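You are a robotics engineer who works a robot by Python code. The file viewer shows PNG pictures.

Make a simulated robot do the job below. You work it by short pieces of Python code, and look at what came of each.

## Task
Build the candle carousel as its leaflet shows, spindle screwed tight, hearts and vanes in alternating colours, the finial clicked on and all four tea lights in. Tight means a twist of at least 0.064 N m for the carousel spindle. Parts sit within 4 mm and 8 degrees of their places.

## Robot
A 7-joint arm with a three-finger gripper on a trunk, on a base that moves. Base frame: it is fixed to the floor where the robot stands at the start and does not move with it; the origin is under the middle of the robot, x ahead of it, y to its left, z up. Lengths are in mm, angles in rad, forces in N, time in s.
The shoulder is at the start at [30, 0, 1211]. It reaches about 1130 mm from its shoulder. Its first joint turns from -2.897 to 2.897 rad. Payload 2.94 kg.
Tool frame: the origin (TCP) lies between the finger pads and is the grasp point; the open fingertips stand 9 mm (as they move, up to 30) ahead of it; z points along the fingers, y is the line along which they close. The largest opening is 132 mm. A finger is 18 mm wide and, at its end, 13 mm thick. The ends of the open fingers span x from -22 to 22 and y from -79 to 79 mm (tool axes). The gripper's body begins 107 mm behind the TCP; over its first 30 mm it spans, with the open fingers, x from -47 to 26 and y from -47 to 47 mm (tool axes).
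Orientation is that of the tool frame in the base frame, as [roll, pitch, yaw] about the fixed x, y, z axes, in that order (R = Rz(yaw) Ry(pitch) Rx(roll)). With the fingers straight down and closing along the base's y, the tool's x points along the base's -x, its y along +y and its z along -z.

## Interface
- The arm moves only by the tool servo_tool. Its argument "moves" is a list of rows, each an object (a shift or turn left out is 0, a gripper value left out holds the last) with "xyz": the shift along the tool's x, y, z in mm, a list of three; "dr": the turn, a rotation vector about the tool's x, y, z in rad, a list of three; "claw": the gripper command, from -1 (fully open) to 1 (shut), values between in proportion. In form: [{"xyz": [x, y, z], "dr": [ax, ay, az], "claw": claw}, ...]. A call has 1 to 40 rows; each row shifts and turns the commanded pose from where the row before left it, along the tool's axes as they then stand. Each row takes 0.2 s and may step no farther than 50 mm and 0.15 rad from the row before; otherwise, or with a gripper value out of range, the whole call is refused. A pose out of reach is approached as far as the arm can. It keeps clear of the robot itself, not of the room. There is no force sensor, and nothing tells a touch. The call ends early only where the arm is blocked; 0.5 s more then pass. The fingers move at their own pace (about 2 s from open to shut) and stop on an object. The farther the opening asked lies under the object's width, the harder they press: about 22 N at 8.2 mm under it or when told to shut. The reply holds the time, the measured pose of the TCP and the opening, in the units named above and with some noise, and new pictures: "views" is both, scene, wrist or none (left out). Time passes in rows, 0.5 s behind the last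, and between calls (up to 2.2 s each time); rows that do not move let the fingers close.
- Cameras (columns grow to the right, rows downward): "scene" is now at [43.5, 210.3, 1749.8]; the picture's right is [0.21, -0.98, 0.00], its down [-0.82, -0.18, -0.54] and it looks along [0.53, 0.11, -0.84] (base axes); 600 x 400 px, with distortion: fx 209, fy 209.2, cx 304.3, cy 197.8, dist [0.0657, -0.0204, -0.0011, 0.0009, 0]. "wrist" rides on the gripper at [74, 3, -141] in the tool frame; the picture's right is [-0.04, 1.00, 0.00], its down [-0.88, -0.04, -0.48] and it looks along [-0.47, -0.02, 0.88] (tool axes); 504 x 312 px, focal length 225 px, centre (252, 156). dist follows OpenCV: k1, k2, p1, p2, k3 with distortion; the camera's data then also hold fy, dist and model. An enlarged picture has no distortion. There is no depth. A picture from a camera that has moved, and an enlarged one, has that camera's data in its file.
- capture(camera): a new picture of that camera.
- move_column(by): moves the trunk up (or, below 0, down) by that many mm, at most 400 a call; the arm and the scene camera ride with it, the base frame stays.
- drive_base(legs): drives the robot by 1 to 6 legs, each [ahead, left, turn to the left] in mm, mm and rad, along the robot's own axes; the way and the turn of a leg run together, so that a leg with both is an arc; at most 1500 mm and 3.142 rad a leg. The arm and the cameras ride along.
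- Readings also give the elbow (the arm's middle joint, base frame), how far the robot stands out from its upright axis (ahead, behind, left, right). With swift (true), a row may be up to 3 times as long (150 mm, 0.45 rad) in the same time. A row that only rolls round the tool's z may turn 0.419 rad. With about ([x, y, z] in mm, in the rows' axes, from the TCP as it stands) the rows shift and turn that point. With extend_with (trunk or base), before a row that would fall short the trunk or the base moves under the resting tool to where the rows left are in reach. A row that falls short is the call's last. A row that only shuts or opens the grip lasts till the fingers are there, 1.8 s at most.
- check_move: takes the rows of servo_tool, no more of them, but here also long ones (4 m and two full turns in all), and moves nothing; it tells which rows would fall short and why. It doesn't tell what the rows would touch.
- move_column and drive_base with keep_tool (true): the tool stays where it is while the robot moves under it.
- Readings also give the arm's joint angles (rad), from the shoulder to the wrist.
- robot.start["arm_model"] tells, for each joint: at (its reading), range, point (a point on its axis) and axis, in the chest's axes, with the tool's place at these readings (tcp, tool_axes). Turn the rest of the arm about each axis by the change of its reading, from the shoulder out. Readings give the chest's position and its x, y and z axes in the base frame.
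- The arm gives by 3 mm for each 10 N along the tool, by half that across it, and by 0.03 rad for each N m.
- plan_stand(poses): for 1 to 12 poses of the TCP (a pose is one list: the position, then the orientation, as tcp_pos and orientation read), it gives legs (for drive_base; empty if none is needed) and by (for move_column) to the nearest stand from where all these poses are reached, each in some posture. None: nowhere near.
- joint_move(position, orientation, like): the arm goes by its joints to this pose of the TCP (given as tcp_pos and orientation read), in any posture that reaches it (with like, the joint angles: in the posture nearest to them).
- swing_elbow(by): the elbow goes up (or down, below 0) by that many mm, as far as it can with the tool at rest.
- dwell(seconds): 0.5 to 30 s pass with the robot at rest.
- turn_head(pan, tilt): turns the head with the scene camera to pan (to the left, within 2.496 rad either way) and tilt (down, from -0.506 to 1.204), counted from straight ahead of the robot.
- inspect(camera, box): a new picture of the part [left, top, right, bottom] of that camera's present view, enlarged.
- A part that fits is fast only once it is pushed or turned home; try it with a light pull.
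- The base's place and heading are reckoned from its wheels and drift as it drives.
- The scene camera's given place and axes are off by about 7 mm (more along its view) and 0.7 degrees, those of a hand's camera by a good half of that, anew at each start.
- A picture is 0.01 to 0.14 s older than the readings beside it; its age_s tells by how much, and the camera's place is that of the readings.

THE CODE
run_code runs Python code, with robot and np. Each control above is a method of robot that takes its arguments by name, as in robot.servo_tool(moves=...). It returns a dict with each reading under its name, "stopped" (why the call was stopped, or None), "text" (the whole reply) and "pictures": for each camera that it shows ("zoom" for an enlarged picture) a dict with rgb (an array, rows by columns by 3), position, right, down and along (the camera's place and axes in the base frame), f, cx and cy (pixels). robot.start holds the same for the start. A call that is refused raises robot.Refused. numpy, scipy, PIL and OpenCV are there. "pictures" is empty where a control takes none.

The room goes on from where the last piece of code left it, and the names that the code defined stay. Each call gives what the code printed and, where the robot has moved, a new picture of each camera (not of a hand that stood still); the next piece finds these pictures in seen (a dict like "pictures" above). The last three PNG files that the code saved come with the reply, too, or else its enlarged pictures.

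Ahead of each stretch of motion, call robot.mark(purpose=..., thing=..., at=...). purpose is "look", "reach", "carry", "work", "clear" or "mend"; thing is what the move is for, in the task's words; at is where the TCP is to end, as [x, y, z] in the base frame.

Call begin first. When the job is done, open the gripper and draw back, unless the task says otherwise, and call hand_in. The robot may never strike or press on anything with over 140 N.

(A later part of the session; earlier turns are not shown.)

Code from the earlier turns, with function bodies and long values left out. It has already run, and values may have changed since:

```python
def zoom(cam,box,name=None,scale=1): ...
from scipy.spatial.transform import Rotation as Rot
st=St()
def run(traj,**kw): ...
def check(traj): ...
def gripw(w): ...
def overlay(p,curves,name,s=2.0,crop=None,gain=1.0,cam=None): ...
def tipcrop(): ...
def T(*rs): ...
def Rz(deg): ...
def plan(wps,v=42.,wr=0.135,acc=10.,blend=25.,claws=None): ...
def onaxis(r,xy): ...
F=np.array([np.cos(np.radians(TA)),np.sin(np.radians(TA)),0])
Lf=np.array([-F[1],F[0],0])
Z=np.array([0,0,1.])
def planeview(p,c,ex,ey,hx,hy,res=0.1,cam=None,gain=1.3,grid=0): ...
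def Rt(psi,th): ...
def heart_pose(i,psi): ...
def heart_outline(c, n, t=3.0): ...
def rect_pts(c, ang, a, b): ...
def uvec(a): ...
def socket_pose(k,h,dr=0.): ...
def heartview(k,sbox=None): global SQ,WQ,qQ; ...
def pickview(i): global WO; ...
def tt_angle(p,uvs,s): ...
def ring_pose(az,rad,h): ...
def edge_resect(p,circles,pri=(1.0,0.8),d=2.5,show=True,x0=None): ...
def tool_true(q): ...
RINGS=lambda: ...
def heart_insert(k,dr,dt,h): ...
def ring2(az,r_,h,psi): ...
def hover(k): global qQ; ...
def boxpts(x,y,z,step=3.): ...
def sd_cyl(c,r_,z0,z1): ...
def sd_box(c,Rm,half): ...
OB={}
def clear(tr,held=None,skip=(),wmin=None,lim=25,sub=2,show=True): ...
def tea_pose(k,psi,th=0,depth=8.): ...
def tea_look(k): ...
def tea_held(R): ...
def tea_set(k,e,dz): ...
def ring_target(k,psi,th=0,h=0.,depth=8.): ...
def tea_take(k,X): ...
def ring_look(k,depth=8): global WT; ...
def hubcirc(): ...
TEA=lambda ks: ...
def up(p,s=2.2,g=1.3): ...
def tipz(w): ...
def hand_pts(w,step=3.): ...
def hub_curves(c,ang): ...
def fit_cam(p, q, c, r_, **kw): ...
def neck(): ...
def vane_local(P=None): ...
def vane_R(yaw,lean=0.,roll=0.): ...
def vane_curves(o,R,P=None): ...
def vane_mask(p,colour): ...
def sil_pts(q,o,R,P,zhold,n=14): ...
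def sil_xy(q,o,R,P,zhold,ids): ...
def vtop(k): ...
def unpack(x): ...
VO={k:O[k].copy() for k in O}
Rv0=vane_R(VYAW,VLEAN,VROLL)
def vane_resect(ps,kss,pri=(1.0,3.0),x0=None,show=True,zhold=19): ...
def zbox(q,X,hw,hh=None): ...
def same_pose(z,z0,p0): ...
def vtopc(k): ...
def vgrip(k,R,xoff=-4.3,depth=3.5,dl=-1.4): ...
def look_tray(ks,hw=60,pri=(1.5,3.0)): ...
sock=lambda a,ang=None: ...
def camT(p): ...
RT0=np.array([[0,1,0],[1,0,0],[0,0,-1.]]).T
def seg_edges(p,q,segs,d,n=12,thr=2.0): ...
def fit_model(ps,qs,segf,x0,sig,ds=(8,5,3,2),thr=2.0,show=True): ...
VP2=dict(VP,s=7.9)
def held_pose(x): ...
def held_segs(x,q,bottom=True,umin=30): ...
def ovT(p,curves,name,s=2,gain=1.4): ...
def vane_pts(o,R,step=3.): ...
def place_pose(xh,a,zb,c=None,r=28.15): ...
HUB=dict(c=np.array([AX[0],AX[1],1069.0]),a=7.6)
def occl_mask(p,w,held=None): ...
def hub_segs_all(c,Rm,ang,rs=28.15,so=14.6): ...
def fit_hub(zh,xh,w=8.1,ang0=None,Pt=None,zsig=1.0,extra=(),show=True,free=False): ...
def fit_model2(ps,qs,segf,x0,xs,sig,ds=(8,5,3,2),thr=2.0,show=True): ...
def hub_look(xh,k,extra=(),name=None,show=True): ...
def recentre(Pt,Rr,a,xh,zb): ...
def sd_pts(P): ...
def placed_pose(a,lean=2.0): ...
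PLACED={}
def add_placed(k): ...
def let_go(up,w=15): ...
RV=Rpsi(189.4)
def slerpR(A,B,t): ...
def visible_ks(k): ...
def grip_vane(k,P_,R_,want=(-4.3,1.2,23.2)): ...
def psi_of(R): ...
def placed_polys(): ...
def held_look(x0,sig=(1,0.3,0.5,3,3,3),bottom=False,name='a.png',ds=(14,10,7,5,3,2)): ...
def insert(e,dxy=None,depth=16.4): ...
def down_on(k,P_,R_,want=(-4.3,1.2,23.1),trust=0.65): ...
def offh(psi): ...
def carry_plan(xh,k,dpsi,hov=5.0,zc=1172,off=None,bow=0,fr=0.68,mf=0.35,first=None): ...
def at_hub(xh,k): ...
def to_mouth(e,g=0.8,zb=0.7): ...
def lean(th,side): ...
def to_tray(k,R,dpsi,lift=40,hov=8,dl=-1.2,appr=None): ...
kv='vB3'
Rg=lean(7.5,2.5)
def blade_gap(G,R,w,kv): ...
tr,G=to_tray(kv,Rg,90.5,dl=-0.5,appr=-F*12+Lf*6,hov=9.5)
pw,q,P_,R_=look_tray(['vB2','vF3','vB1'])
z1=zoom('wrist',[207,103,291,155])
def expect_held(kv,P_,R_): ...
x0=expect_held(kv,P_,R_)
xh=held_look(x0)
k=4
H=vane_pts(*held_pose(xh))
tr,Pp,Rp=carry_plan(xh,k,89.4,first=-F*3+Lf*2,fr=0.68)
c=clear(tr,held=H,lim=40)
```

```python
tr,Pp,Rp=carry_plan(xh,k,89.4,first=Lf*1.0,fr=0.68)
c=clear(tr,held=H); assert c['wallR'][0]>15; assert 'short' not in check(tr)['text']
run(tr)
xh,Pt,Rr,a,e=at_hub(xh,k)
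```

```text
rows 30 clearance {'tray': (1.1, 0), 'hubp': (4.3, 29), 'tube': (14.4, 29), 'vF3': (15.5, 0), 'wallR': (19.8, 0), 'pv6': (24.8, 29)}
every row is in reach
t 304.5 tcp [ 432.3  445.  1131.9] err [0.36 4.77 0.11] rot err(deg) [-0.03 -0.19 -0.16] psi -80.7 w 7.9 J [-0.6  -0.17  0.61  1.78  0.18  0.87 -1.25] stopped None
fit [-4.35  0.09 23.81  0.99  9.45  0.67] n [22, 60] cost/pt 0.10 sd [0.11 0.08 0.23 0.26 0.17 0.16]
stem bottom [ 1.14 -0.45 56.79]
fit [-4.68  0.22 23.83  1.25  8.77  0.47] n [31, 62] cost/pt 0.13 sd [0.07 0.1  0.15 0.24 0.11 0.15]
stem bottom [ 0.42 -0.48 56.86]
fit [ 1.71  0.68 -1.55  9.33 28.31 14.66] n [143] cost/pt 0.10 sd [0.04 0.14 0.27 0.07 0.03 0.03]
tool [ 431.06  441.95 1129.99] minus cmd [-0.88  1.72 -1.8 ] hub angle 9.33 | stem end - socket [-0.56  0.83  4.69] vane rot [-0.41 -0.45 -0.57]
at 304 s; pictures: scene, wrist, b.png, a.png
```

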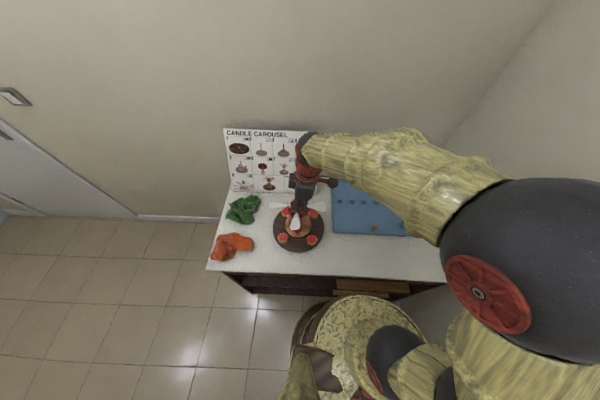

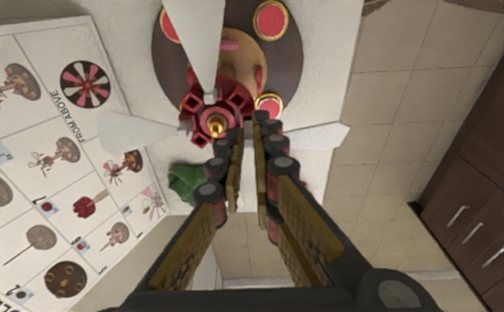

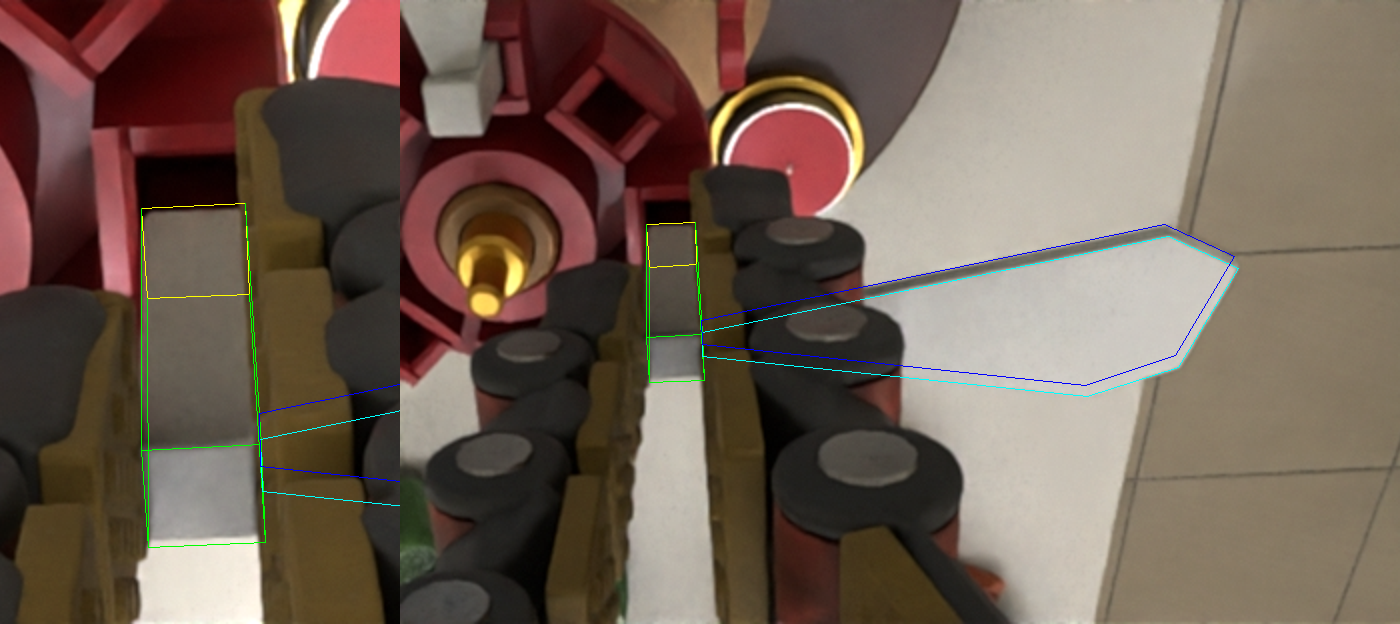

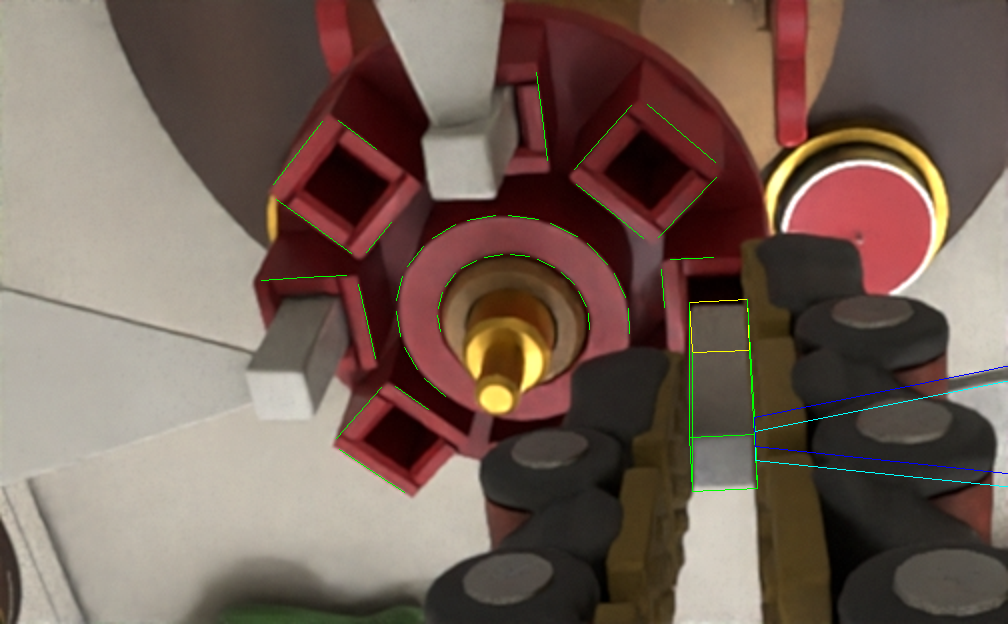

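```python
to_mouth(e,g=0.7,zb=0.9)
Pt,Rr,a,e=hub_look(xh,k,extra=placed_polys())
z1=zoom('wrist',[207,98,291,150],'z.png',2)
```

```text
shift [ 0.39 -0.58 -3.79]
t 305.4 tcp [ 434.   443.4 1127.9] err [ 1.67  3.75 -0.1 ] rot err(deg) [-0.14 -0.21 -0.16] psi -80.7 w 7.9 J [-0.59 -0.17  0.61  1.78  0.18  0.87 -1.26] stopped None
fit [ 1.09  0.48 -0.71  9.28 28.31 14.65] n [144] cost/pt 0.09 sd [0.04 0.14 0.27 0.07 0.03 0.03]
tool [ 432.35  441.13 1126.41] minus cmd [ 0.02  1.48 -1.59] hub angle 9.28 | stem end - socket [ 0.69 -0.16  1.1 ] vane rot [-0.55 -0.41 -0.52]
at 305 s; pictures: scene, wrist, z.png
```

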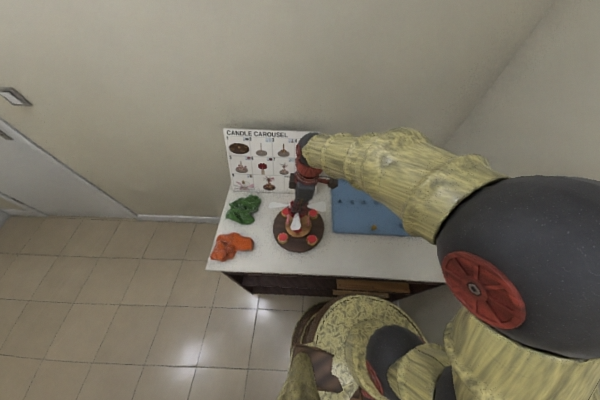

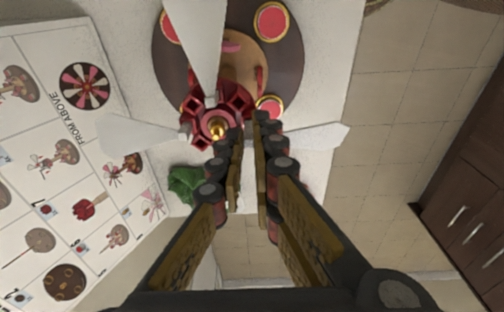

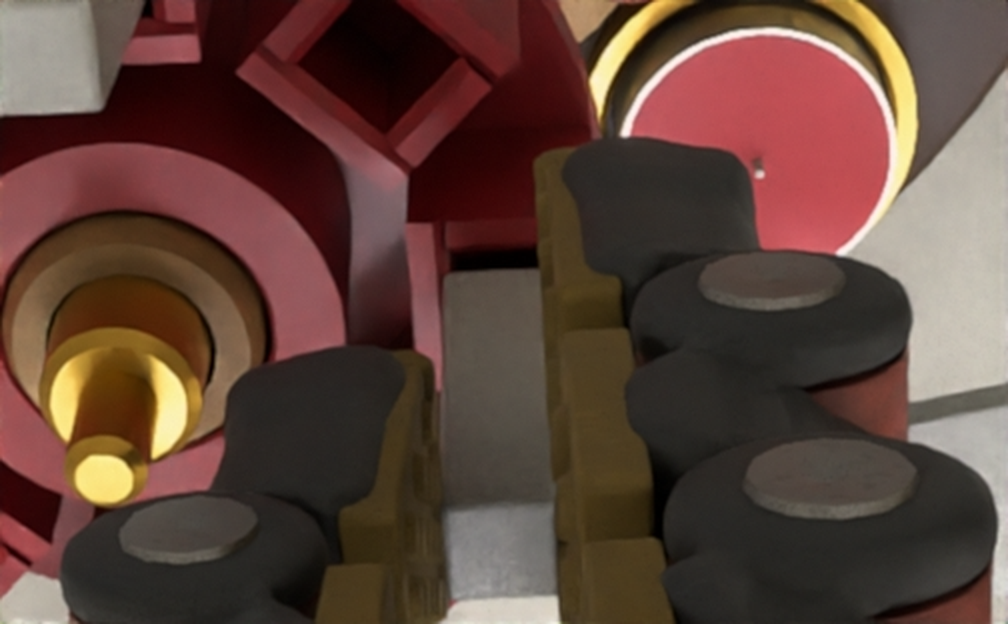

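```python
insert(e,dxy=np.array([-0.55,0.3]))
xa=held_look(xh,sig=(0.5,0.3,0.5,3,3,3),ds=(8,5,3,2),name='b.png')
Pt,Rr,a,e=hub_look(xh,k,extra=placed_polys(),name='a.png')
```

```text
t 307.2 tcp [ 432.8  443.6 1111. ] err [1.02 3.65 0.5 ] rot err(deg) [-0.02 -0.25 -0.17] psi -80.7 w 7.9 J [-0.6  -0.15  0.63  1.79  0.19  0.83 -1.27] stopped None
fit [-4.67  0.11 24.08  0.85  9.37  0.44] n [22, 59] cost/pt 0.10 sd [0.14 0.08 0.29 0.3  0.18 0.18]
stem bottom [ 0.78 -0.36 57.06]
fit [ 1.2   0.09 -1.28  8.92 28.31 14.65] n [137] cost/pt 0.11 sd [0.04 0.14 0.25 0.07 0.03 0.03]
tool [ 432.03  442.   1107.89] minus cmd [ 0.24  2.05 -2.61] hub angle 8.92 | stem end - socket [  0.48   0.7  -17.4 ] vane rot [-0.39 -0.49 -0.14]
at 307 s; pictures: scene, wrist, b.png, a.png
```

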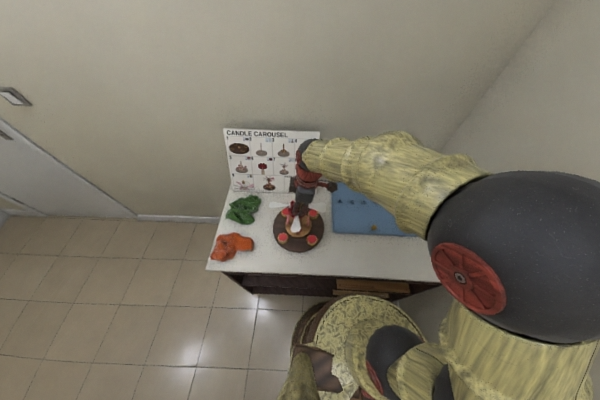

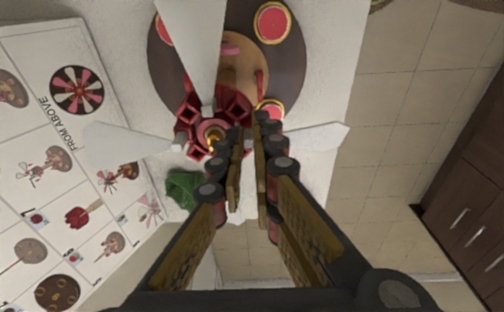

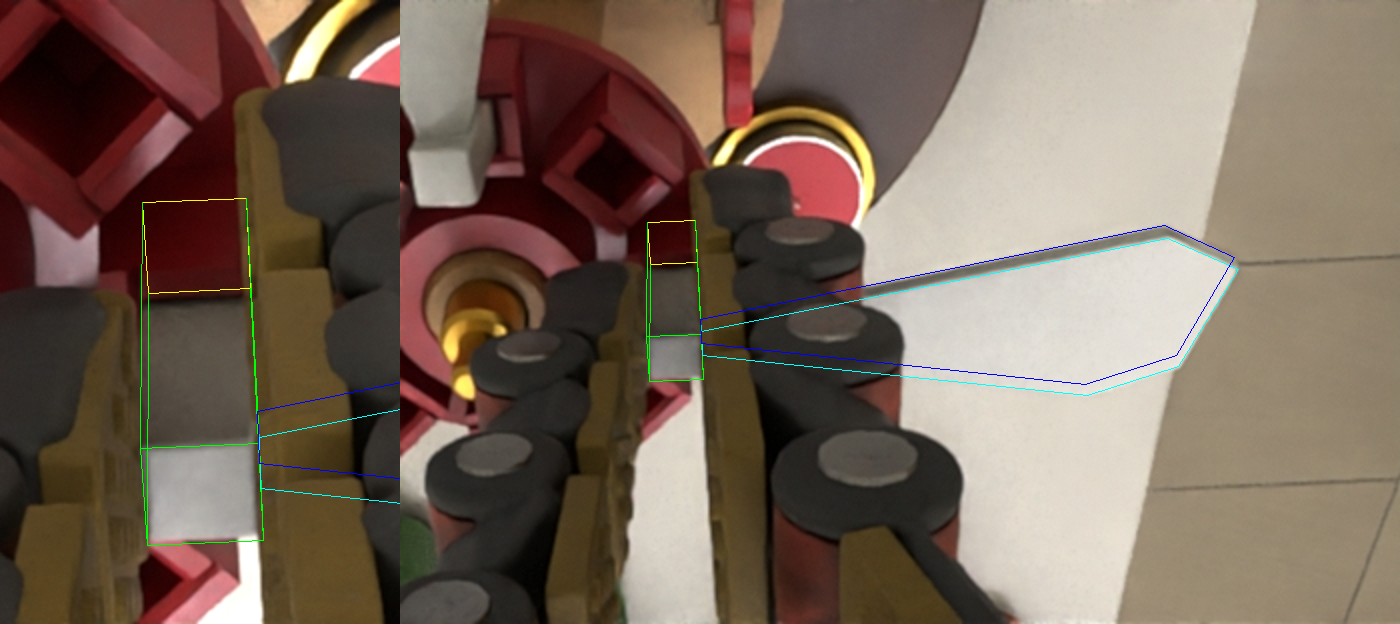

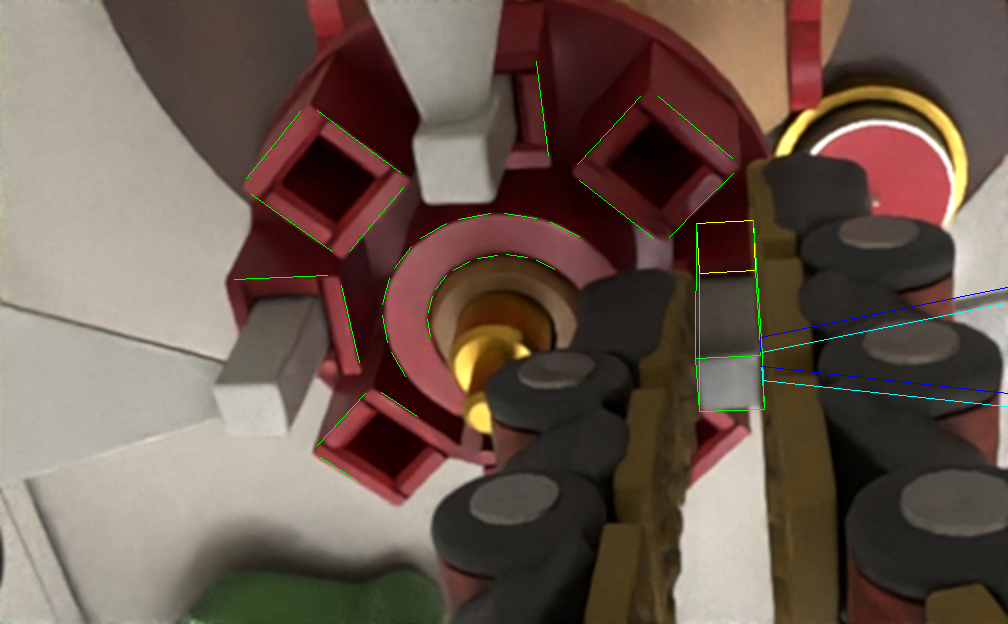

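```python
HUB['a']=a-45*k; add_placed(k)
for kk in list(PLACED): add_placed(kk)
kv='vF3'; Rg=lean(0,2.5)
w0=st.w; st.w=15
tr,G=to_tray(kv,Rg,-89.9,dl=-0.5,appr=-F*6+Lf*8,hov=8.5); c=clear(tr,lim=40); txt=check(tr)['text']; st.w=w0
assert c['wallR'][0]>15 and 'short' not in txt
robot.mark(purpose='clear',thing='white vane',at=[float(v) for v in st.p+Z*40])
let_go(1.0)
tr,G=to_tray(kv,Rg,-89.9,dl=-0.5,appr=-F*6+Lf*8,hov=8.5)
robot.mark(purpose='reach',thing='pink vane',at=[float(v) for v in G])
run(tr)
pw,q,P_,R_=look_tray(['vB2','vB1','vF0'])
print('stem top in tool',R_.T@(vtopc(kv)-P_))
z1=zoom('wrist',[207,103,291,155]); overlay(z1,vane_curves(VO[kv],Rv0,VP2),'a.png',s=2,cam=q,gain=1.3)
zs=zoom('scene',[255,180,345,250],'s.png',2)
```

```text
rows 27 clearance {'pv4': (2.8, 0), 'vF3': (3.4, 26), 'tube': (5.0, 0), 'pv6': (11.9, 0), 'hubp': (13.3, 0), 'wallR': (20.0, 26), 'pv2': (21.9, 0), 'pv0': (30.3, 0), 'tray': (37.4, 26)}
every row is in reach
t 308.5 tcp [ 432.2  443.9 1111.4] err [ 0.42  3.95 -0.1 ] rot err(deg) [-0.14 -0.21 -0.16] psi -80.7 w 15.1 J [-0.6  -0.17  0.66  1.77  0.19  0.84 -1.26] stopped None
t 315.0 tcp [ 846.3 -113.3  950.9] err [-0.81  2.87 -0.28] rot err(deg) [ 0.05  0.07 -0.2 ] psi -170.8 w 15.1 J [ 0.31  0.99  0.29  0.7  -0.04  1.13 -0.46] stopped None
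vane resect [-0.06 -0.02 -0.01 -0.83 -1.34 -0.14] cost/pt 0.03 278
tool [ 846.72 -114.6   951.78] minus cmd [-0.39  1.58  0.6 ] rot [-0.04  0.02 -0.21]
stem top in tool [-4.91 -0.36 32.19]
at 315 s; pictures: scene, wrist, a.png, s.png
```

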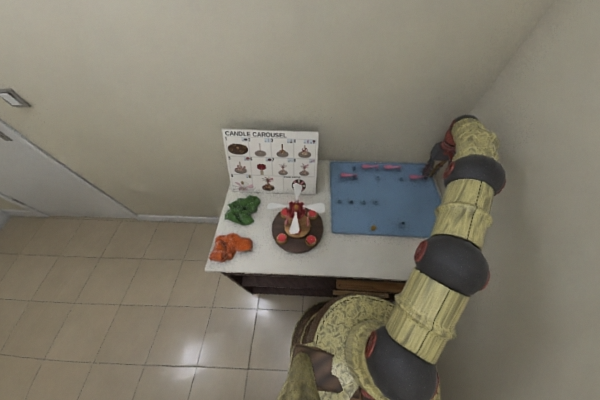

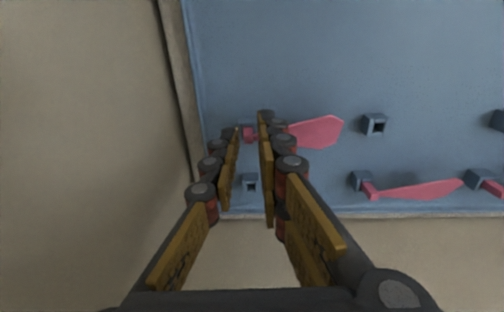

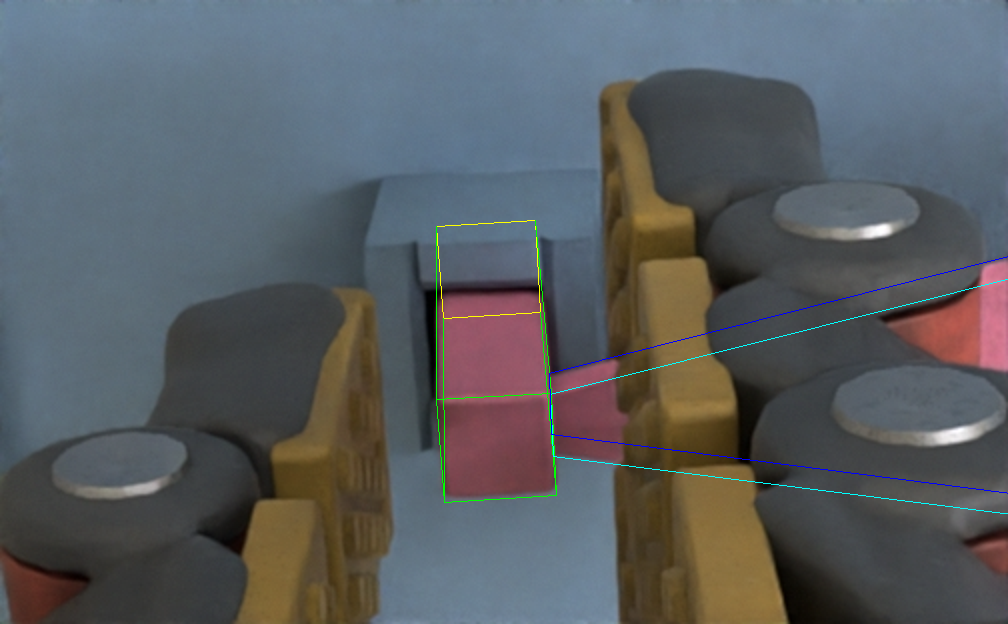

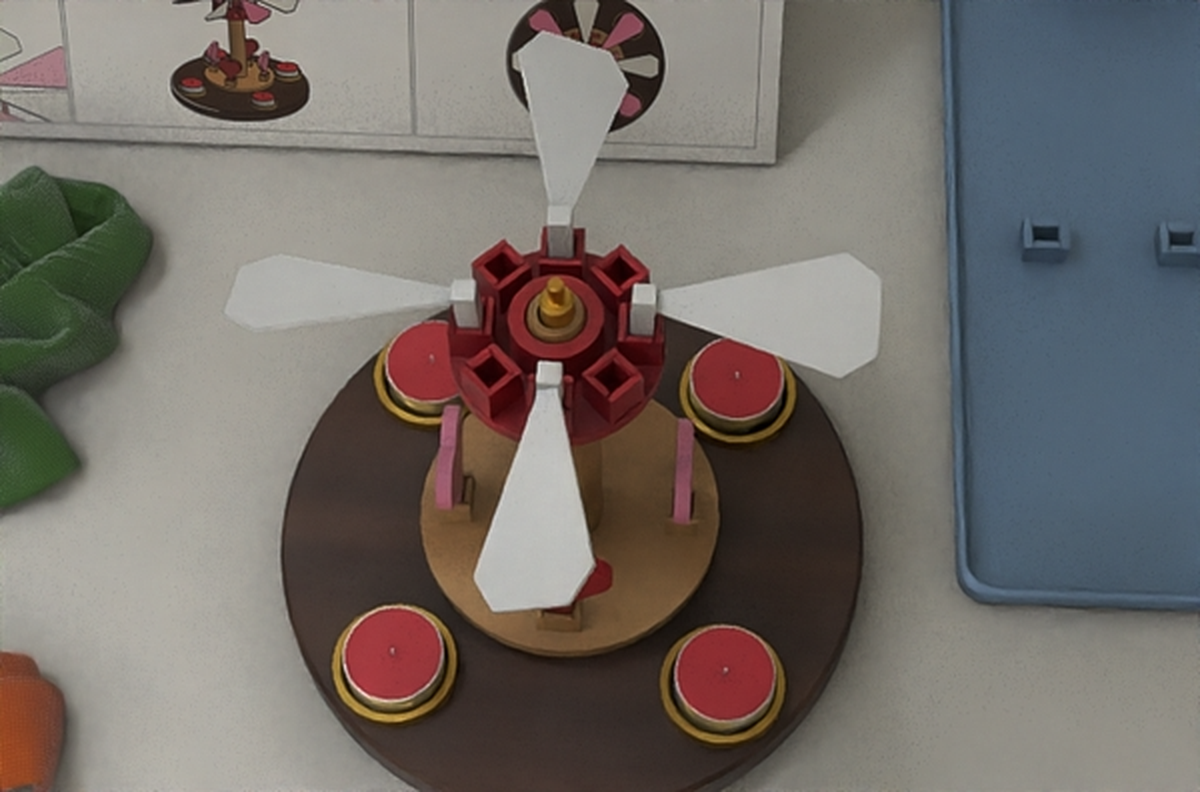

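```python
down_on(kv,P_,R_,want=(-4.1,0.5,23.0),trust=0.7)
pw,q,P_,R_=look_tray(['vB2','vB1','vF0'])
print('stem top in tool',R_.T@(vtopc(kv)-P_))
z1=zoom('wrist',[207,103,291,155]); overlay(z1,vane_curves(VO[kv],Rv0,VP2),'a.png',s=2,cam=q,gain=1.3)
```

```text
shift [ 0.76 -0.77 -8.96]
t 316.2 tcp [ 849.  -114.5  942.8] err [1.13 2.44 0.59] rot err(deg) [ 0.07 -0.05 -0.2 ] psi -170.8 w 15.1 J [ 0.31  1.01  0.29  0.69 -0.04  1.12 -0.46] stopped None
vane resect [-1.26 -0.11 -1.73 -0.38 -2.98 -0.01] cost/pt 0.03 282
tool [ 847.2  -116.03  943.28] minus cmd [-0.67  0.91  1.07] rot [ 0.04 -0.03 -0.19]
stem top in tool [-4.63  0.72 23.65]
at 316 s; pictures: scene, wrist, a.png
```

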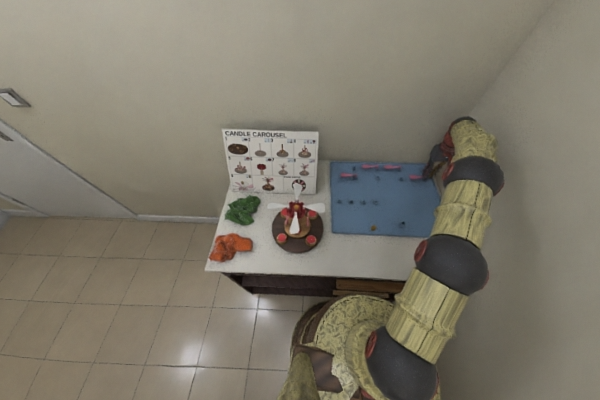

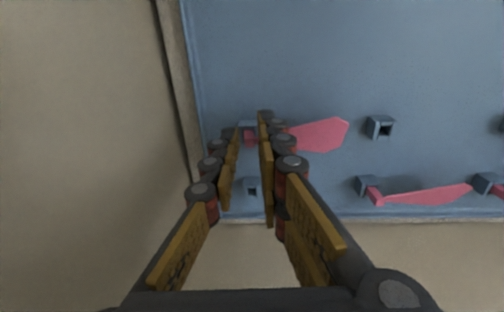

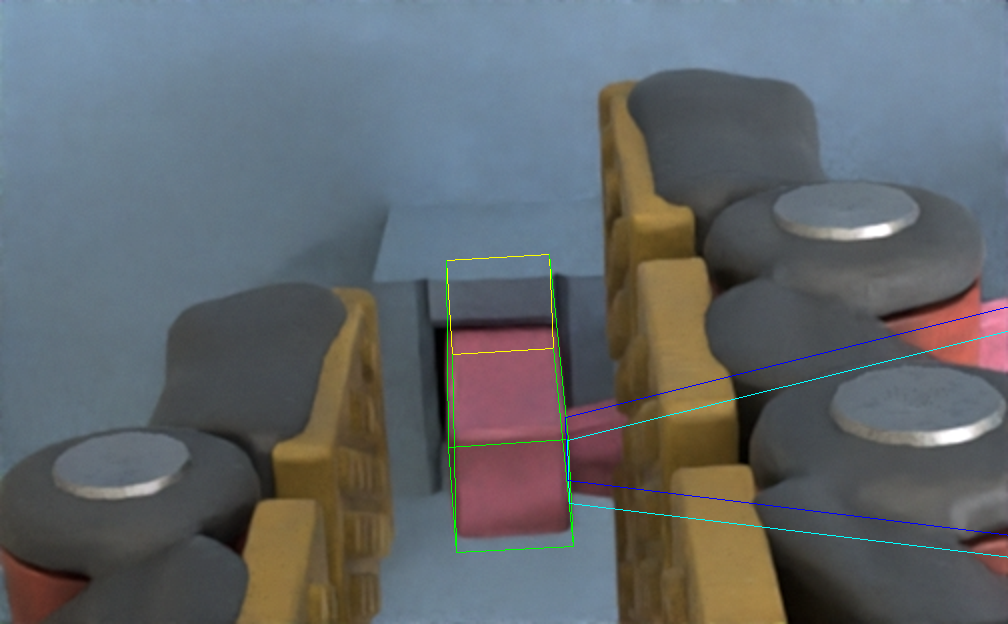

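```python
gripw(0)
x0=expect_held(kv,P_,R_); x0[0]+=0.5; x0[4]-=1; print(x0)
xh=held_look(x0)
OB.pop(kv); k=7; CUR='pink'
xh[3]=min(xh[3],0.9)
H=vane_pts(*held_pose(xh))
tr,Pp,Rp=carry_plan(xh,k,-135.3,first=Lf*1.0,fr=0.62)
c=clear(tr,held=H,lim=40); print(check(tr)['text']); print(Pp,psi_of(Rp),Rp[:,2])
print([round(psi_of(t[1])%360) for t in tr])
def seat_clear(xh,k):
    Ps,Rs=place_pose(xh,HUB['a']+45*k,1052.5,r=28.3); Hh=vane_pts(*held_pose(xh))
    for w,P in [(8,np.vstack([hand_pts(8,1.5),Hh])),(15,hand_pts(15,1.5))]:
        X=P@Rs.T+Ps; print('seated, opening',w,{n:round(float(f(X).min()),1) for n,f in OB.items() if (n.startswith('pv') or n=='tube') and f(X).min()<12})
seat_clear(xh,k)
```

```text
t 317.1 tcp [ 847.2 -114.8  942.6] err [-0.67  2.14  0.39] rot err(deg) [ 0.17  0.03 -0.2 ] psi -170.8 w 8.0 J [ 0.31  1.01  0.29  0.69 -0.04  1.12 -0.46] stopped None
[-3.93  0.2  23.75  1.2   0.06  0.7 ]
fit [-3.26  0.14 23.64  0.36 -0.32  0.44] n [20, 61] cost/pt 0.06 sd [0.13 0.1  0.27 0.3  0.19 0.15]
stem bottom [-3.45 -0.07 57.07]
rows 30 clearance {'tray': (0.9, 0), 'hubp': (4.3, 29), 'pv0': (11.4, 29), 'pv6': (11.9, 29), 'tube': (14.5, 29), 'wallR': (19.1, 0), 'pv2': (33.1, 29), 'pv4': (37.9, 29)}
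every row is in reach
every row is in reach
[ 482.97  439.43 1132.69] 54.36002154445359 [ 0.01  0.   -1.  ]
[189, 189, 189, 189, 187, 183, 178, 172, 165, 158, 150, 143, 135, 128, 120, 113, 106, 98, 90, 83, 75, 68, 63, 59, 56, 54, 54, 54, 54, 54]
seated, opening 8 {'tube': 5.4, 'pv6': 5.5, 'pv0': 3.0}
seated, opening 15 {'tube': 1.8, 'pv6': 7.1, 'pv0': 2.9}
at 317 s; pictures: scene, wrist, a.png
```

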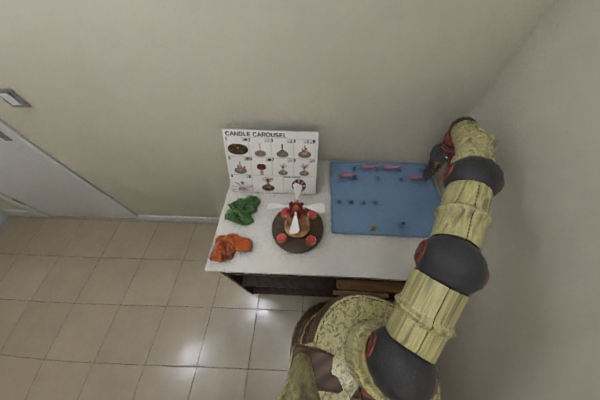

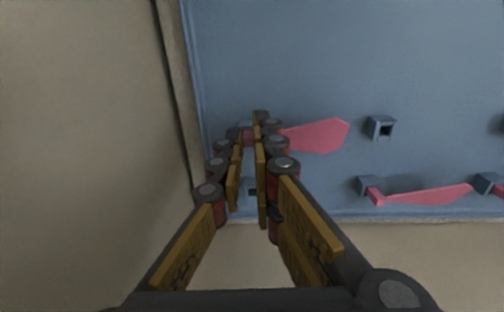

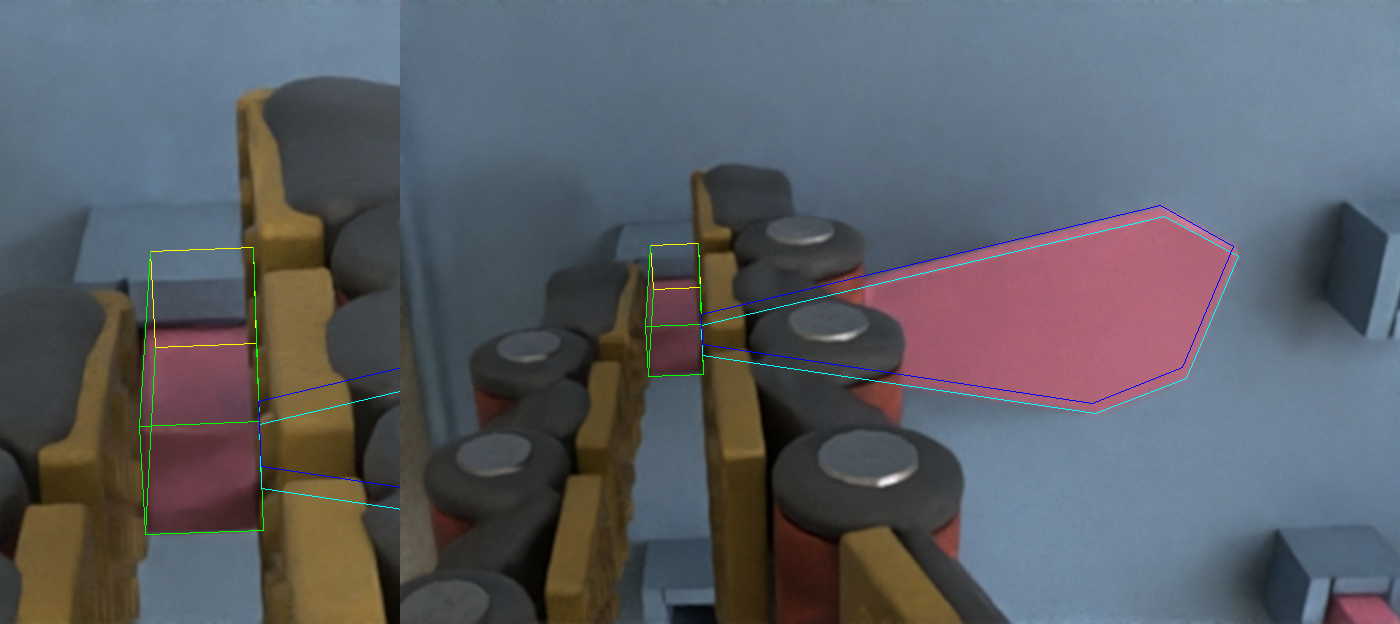

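```python
run(tr)
xh,Pt,Rr,a,e=at_hub(xh,k)
```

```text
t 324.2 tcp [ 484.   443.  1132.9] err [1.03 3.57 0.21] rot err(deg) [-0.12 -0.29 -0.22] psi 54.1 w 8.0 J [-0.62 -0.05  0.57  1.65 -0.01  0.95  2.82] stopped None
fit [-3.32  0.01 23.56 -0.28 -0.86  0.85] n [20, 61] cost/pt 0.07 sd [0.1  0.09 0.21 0.27 0.19 0.13]
stem bottom [-3.82  0.17 56.99]
fit [-3.43  0.13 23.51  0.   -1.39  0.82] n [28, 65] cost/pt 0.14 sd [0.07 0.12 0.14 0.26 0.2  0.12]
stem bottom [-4.24  0.12 56.93]
fit [ 0.62  0.36  0.02  8.84 28.31 14.64] n [134] cost/pt 0.08 sd [0.12 0.05 0.33 0.07 0.03 0.03]
tool [ 483.09  438.66 1131.49] minus cmd [ 0.13 -0.77 -1.2 ] hub angle 8.84 | stem end - socket [ 0.55 -1.39  5.51] vane rot [-1.04 -0.07 -0.64]
at 324 s; pictures: scene, wrist, b.png, a.png
```

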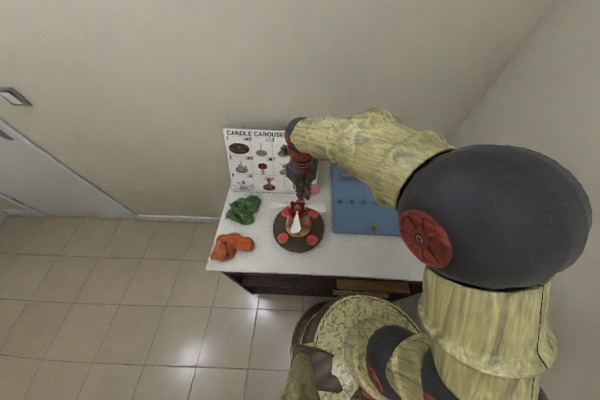

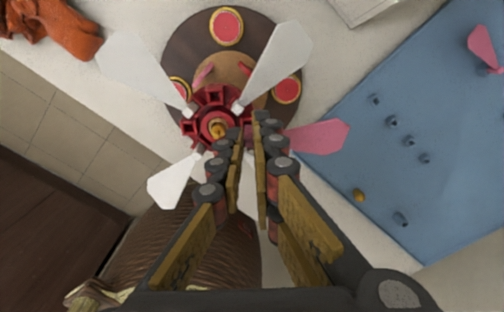

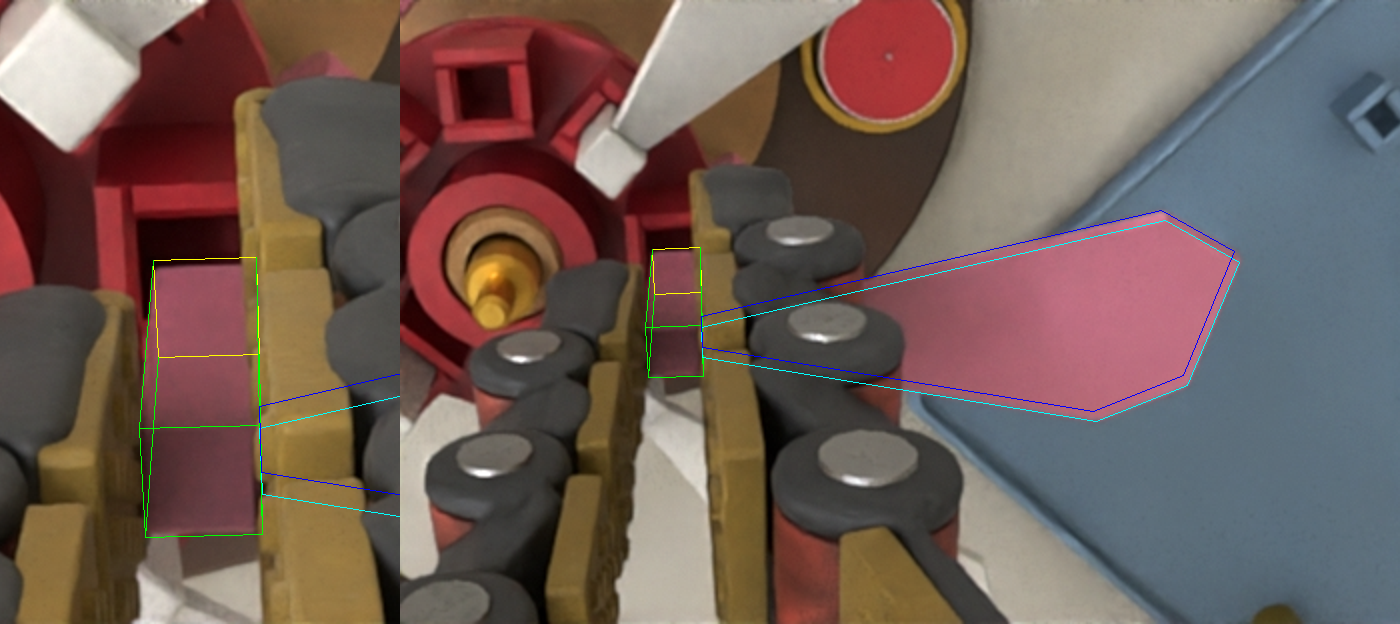

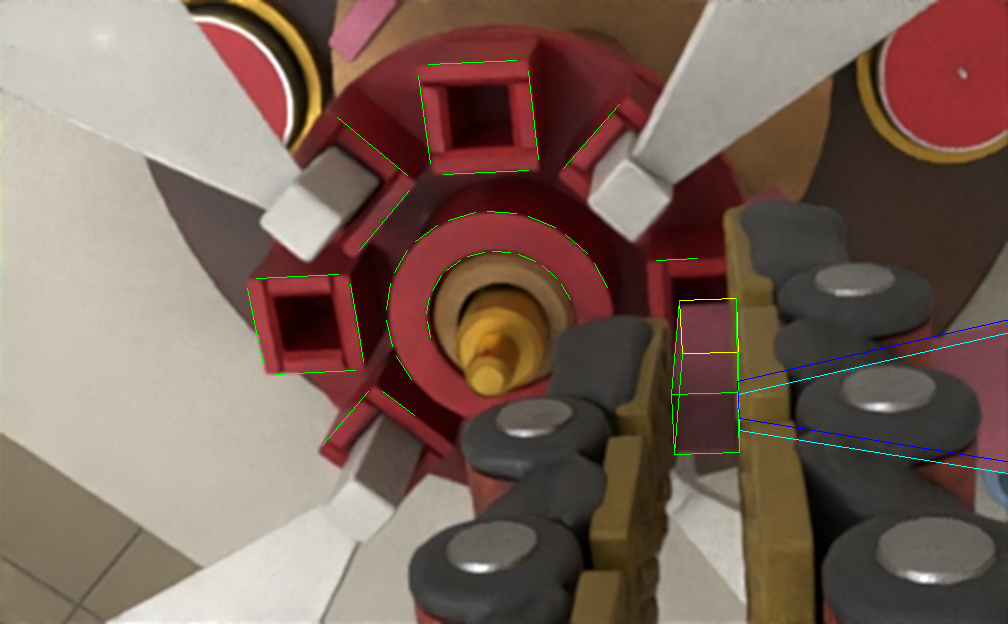

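```python
xh[4]-=0.35; e=e+np.array([-0.12,-0.16,0])
to_mouth(e,g=0.75,zb=0.8)
Pt,Rr,a,e=hub_look(xh,k,extra=placed_polys())
z1=zoom('wrist',[207,103,291,155],'z.png',2)
```

```text
shift [-0.32  1.16 -4.71]
t 325.2 tcp [ 483.1  444.3 1128. ] err [0.45 3.71 0.02] rot err(deg) [-0.12 -0.29 -0.22] psi 54.1 w 8.0 J [-0.62 -0.04  0.58  1.66 -0.01  0.94  2.82] stopped None
fit [ 1.3  -0.72 -0.61  8.74 28.31 14.65] n [130] cost/pt 0.10 sd [0.12 0.06 0.34 0.07 0.03 0.03]
tool [ 482.34  440.19 1126.95] minus cmd [-0.31 -0.4  -1.03] hub angle 8.74 | stem end - socket [-0.21 -0.03  0.98] vane rot [-1.38  0.05 -0.59]
at 325 s; pictures: scene, wrist, z.png
```

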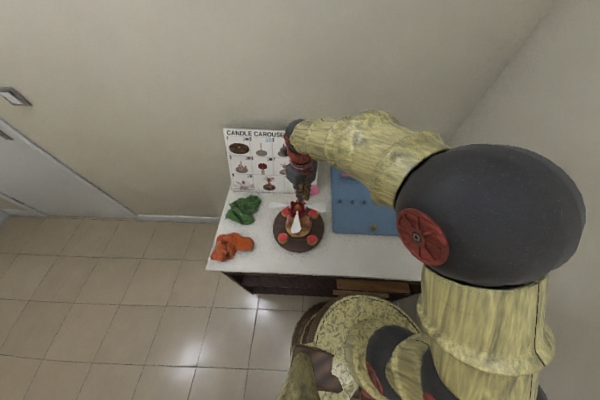

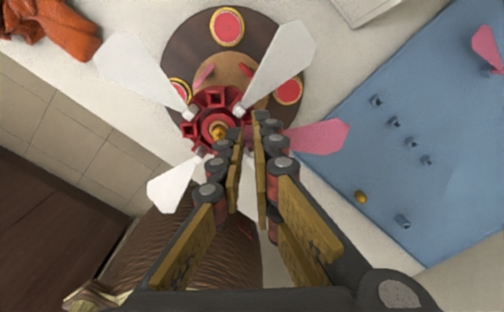

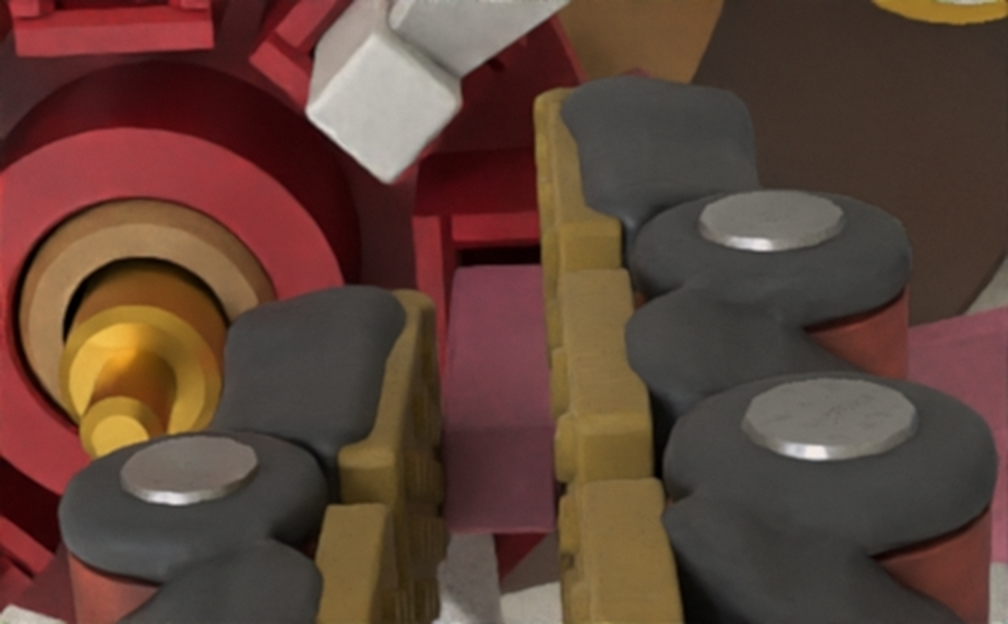

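```python
insert(e,dxy=np.array([0.15,-0.15]),depth=16.1)
xa=held_look(xh,sig=(0.5,0.3,0.5,3,3,3),ds=(8,5,3,2),name='b.png')
Pt,Rr,a,e=hub_look(xh,k,extra=placed_polys(),name='a.png')
```

```text
t 327.0 tcp [ 484.1  443.8 1111. ] err [1.3  3.36 0.1 ] rot err(deg) [-0.18 -0.18 -0.27] psi 54.1 w 8.0 J [-0.62 -0.05  0.63  1.64 -0.01  0.91  2.82] stopped None
fit [-3.16  0.15 23.5  -0.07 -1.08  1.17] n [18, 61] cost/pt 0.06 sd [0.13 0.1  0.27 0.31 0.2  0.15]
stem bottom [-3.79  0.19 56.92]
fit [ 0.27  0.13  0.4   8.3  28.31 14.65] n [132] cost/pt 0.08 sd [0.12 0.05 0.29 0.07 0.03 0.03]
tool [ 482.03  439.84 1108.98] minus cmd [-0.76 -0.6  -1.92] hub angle 8.30 | stem end - socket [ -0.4   -0.31 -16.99] vane rot [-1.48  0.07 -0.08]
at 327 s; pictures: scene, wrist, b.png, a.png
```

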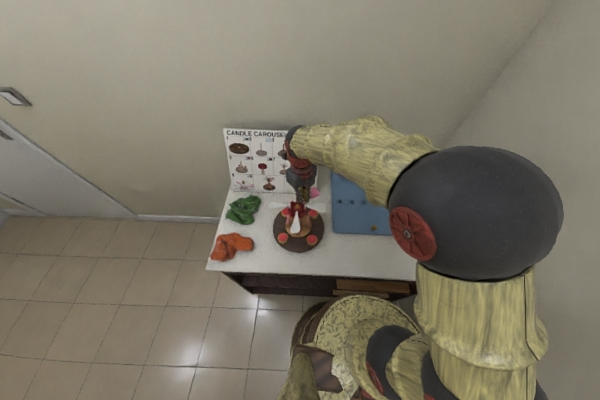

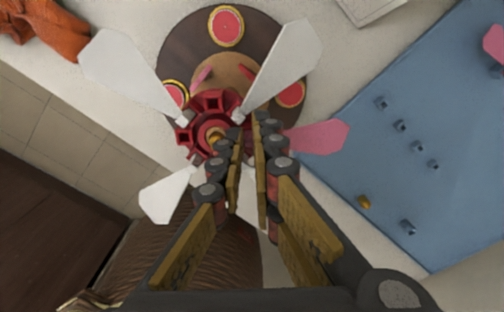

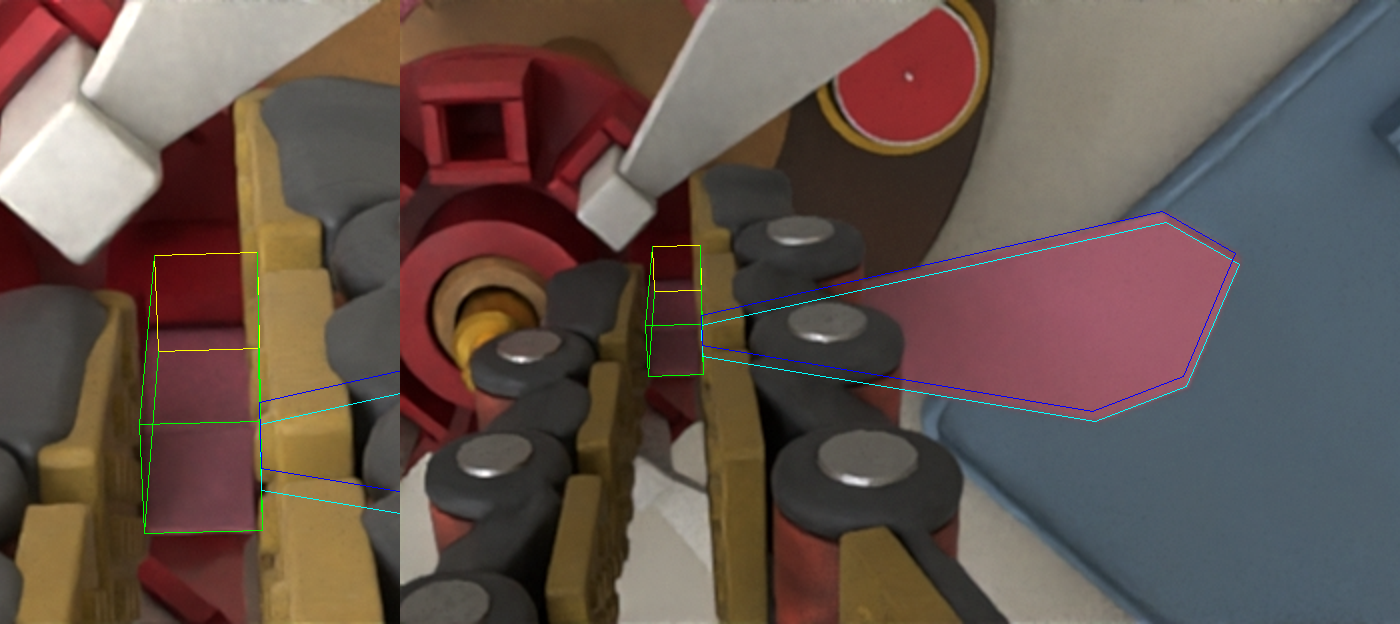

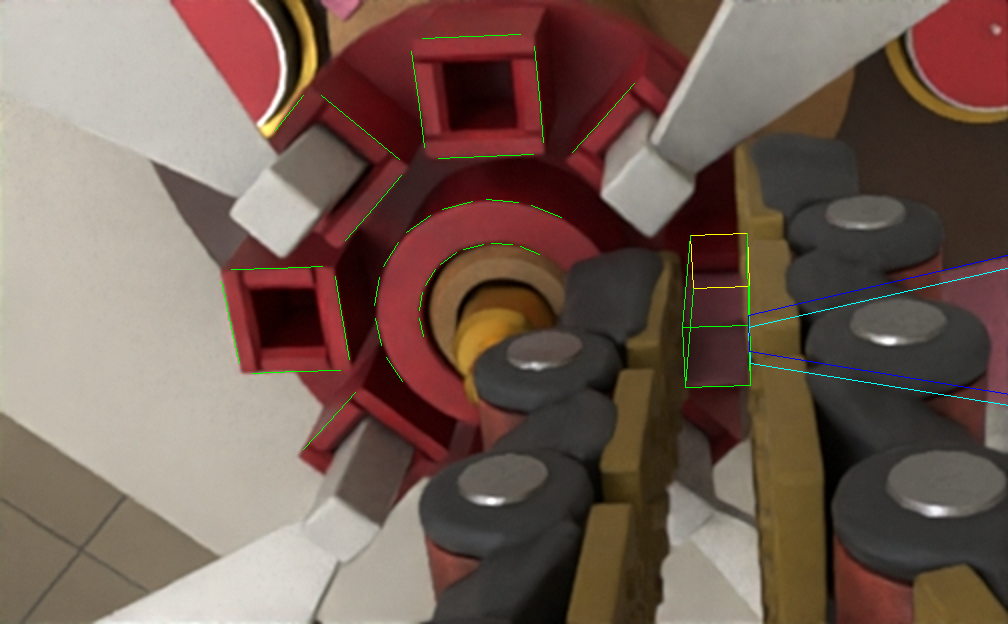

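```python
def next_vane(kv,Rg,dl,appr,hov,ks,col_prev):
    global tr,G
    dpsi=psi_of(RV)%360-PSI_NOW
    w0=st.w; st.w=15
    tr,G=to_tray(kv,Rg,dpsi,dl=dl,appr=appr,hov=hov); c=clear(tr,lim=30); txt=check(tr)['text']; st.w=w0
    assert all(v[0]>10 for n,v in c.items() if v[1]>0 and n!=kv) and 'short' not in txt
    robot.mark(purpose='clear',thing=col_prev+' vane',at=[float(v) for v in st.p+Z*40])
    let_go(0.9)
    tr,G=to_tray(kv,Rg,dpsi,dl=dl,appr=appr,hov=hov)
    robot.mark(purpose='reach',thing='pink vane',at=[float(v) for v in G])
    run(tr)
def tray_look(kv,ks):
    pw,q,P_,R_=look_tray(ks)
    print('stem top in tool',R_.T@(vtopc(kv)-P_))
    z1=zoom('wrist',[207,103,291,155]); overlay(z1,vane_curves(VO[kv],Rv0,VP2),'a.png',s=2,cam=q,gain=1.3)
    return P_,R_
HUB['a']=a-45*k; add_placed(k)
for kk in list(PLACED): add_placed(kk)
PSI_NOW=54.4; kv='vB2'; Rg=Rt(189.4,3.0)
next_vane(kv,Rg,-1.1,-F*9,8.5,None,'pink')
P_,R_=tray_look(kv,['vB1','vF0'])
x=held_look(np.r_[R_.T@(vtopc(kv)-P_),np.degrees(Rot.from_matrix(R_.T@Rv0@RT0.T).as_rotvec())],sig=(1.5,1.5,1.5,0.5,0.7,0.5),name='b.png',ds=(10,7,5,3,2))
zs=zoom('scene',[255,180,345,250],'s.png',2)
```

```text
rows 27 clearance {'pv0': (1.9, 0), 'pv7': (1.9, 0), 'vB2': (3.3, 26), 'tube': (4.3, 0), 'pv6': (9.3, 0), 'hubp': (15.1, 0), 'pv2': (23.5, 0), 'wallB': (25.0, 26), 'pv4': (27.7, 0)}
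every row is in reach
t 328.0 tcp [ 484.5  443.8 1111.3] err [ 1.7   3.36 -0.5 ] rot err(deg) [-0.27 -0.11 -0.27] psi 54.1 w 15.3 J [-0.62 -0.05  0.63  1.64 -0.01  0.91  2.82] stopped None
t 334.5 tcp [889.6   6.8 951.2] err [1.06 1.22 0.26] rot err(deg) [ 0.11 -0.08 -0.25] psi -170.9 w 15.3 J [ 0.18  1.01  0.29  0.68  0.02  1.11 -0.35] stopped None
vane resect [-1.29  0.17 -0.34 -1.56 -1.49 -0.76] cost/pt 0.05 184
tool [888.73   4.86 950.21] minus cmd [ 0.19 -0.72 -0.74] rot [ 0.17 -0.25 -0.23]
stem top in tool [-4.14  2.12 30.87]
fit [-3.91  1.79 31.71  4.31  4.78 -0.04] n [18, 60] cost/pt 0.11 sd [0.18 0.1  0.37 0.3  0.19 0.17]
stem bottom [-1.12 -0.73 64.94]
at 334 s; pictures: scene, wrist, a.png, b.png, s.png
```

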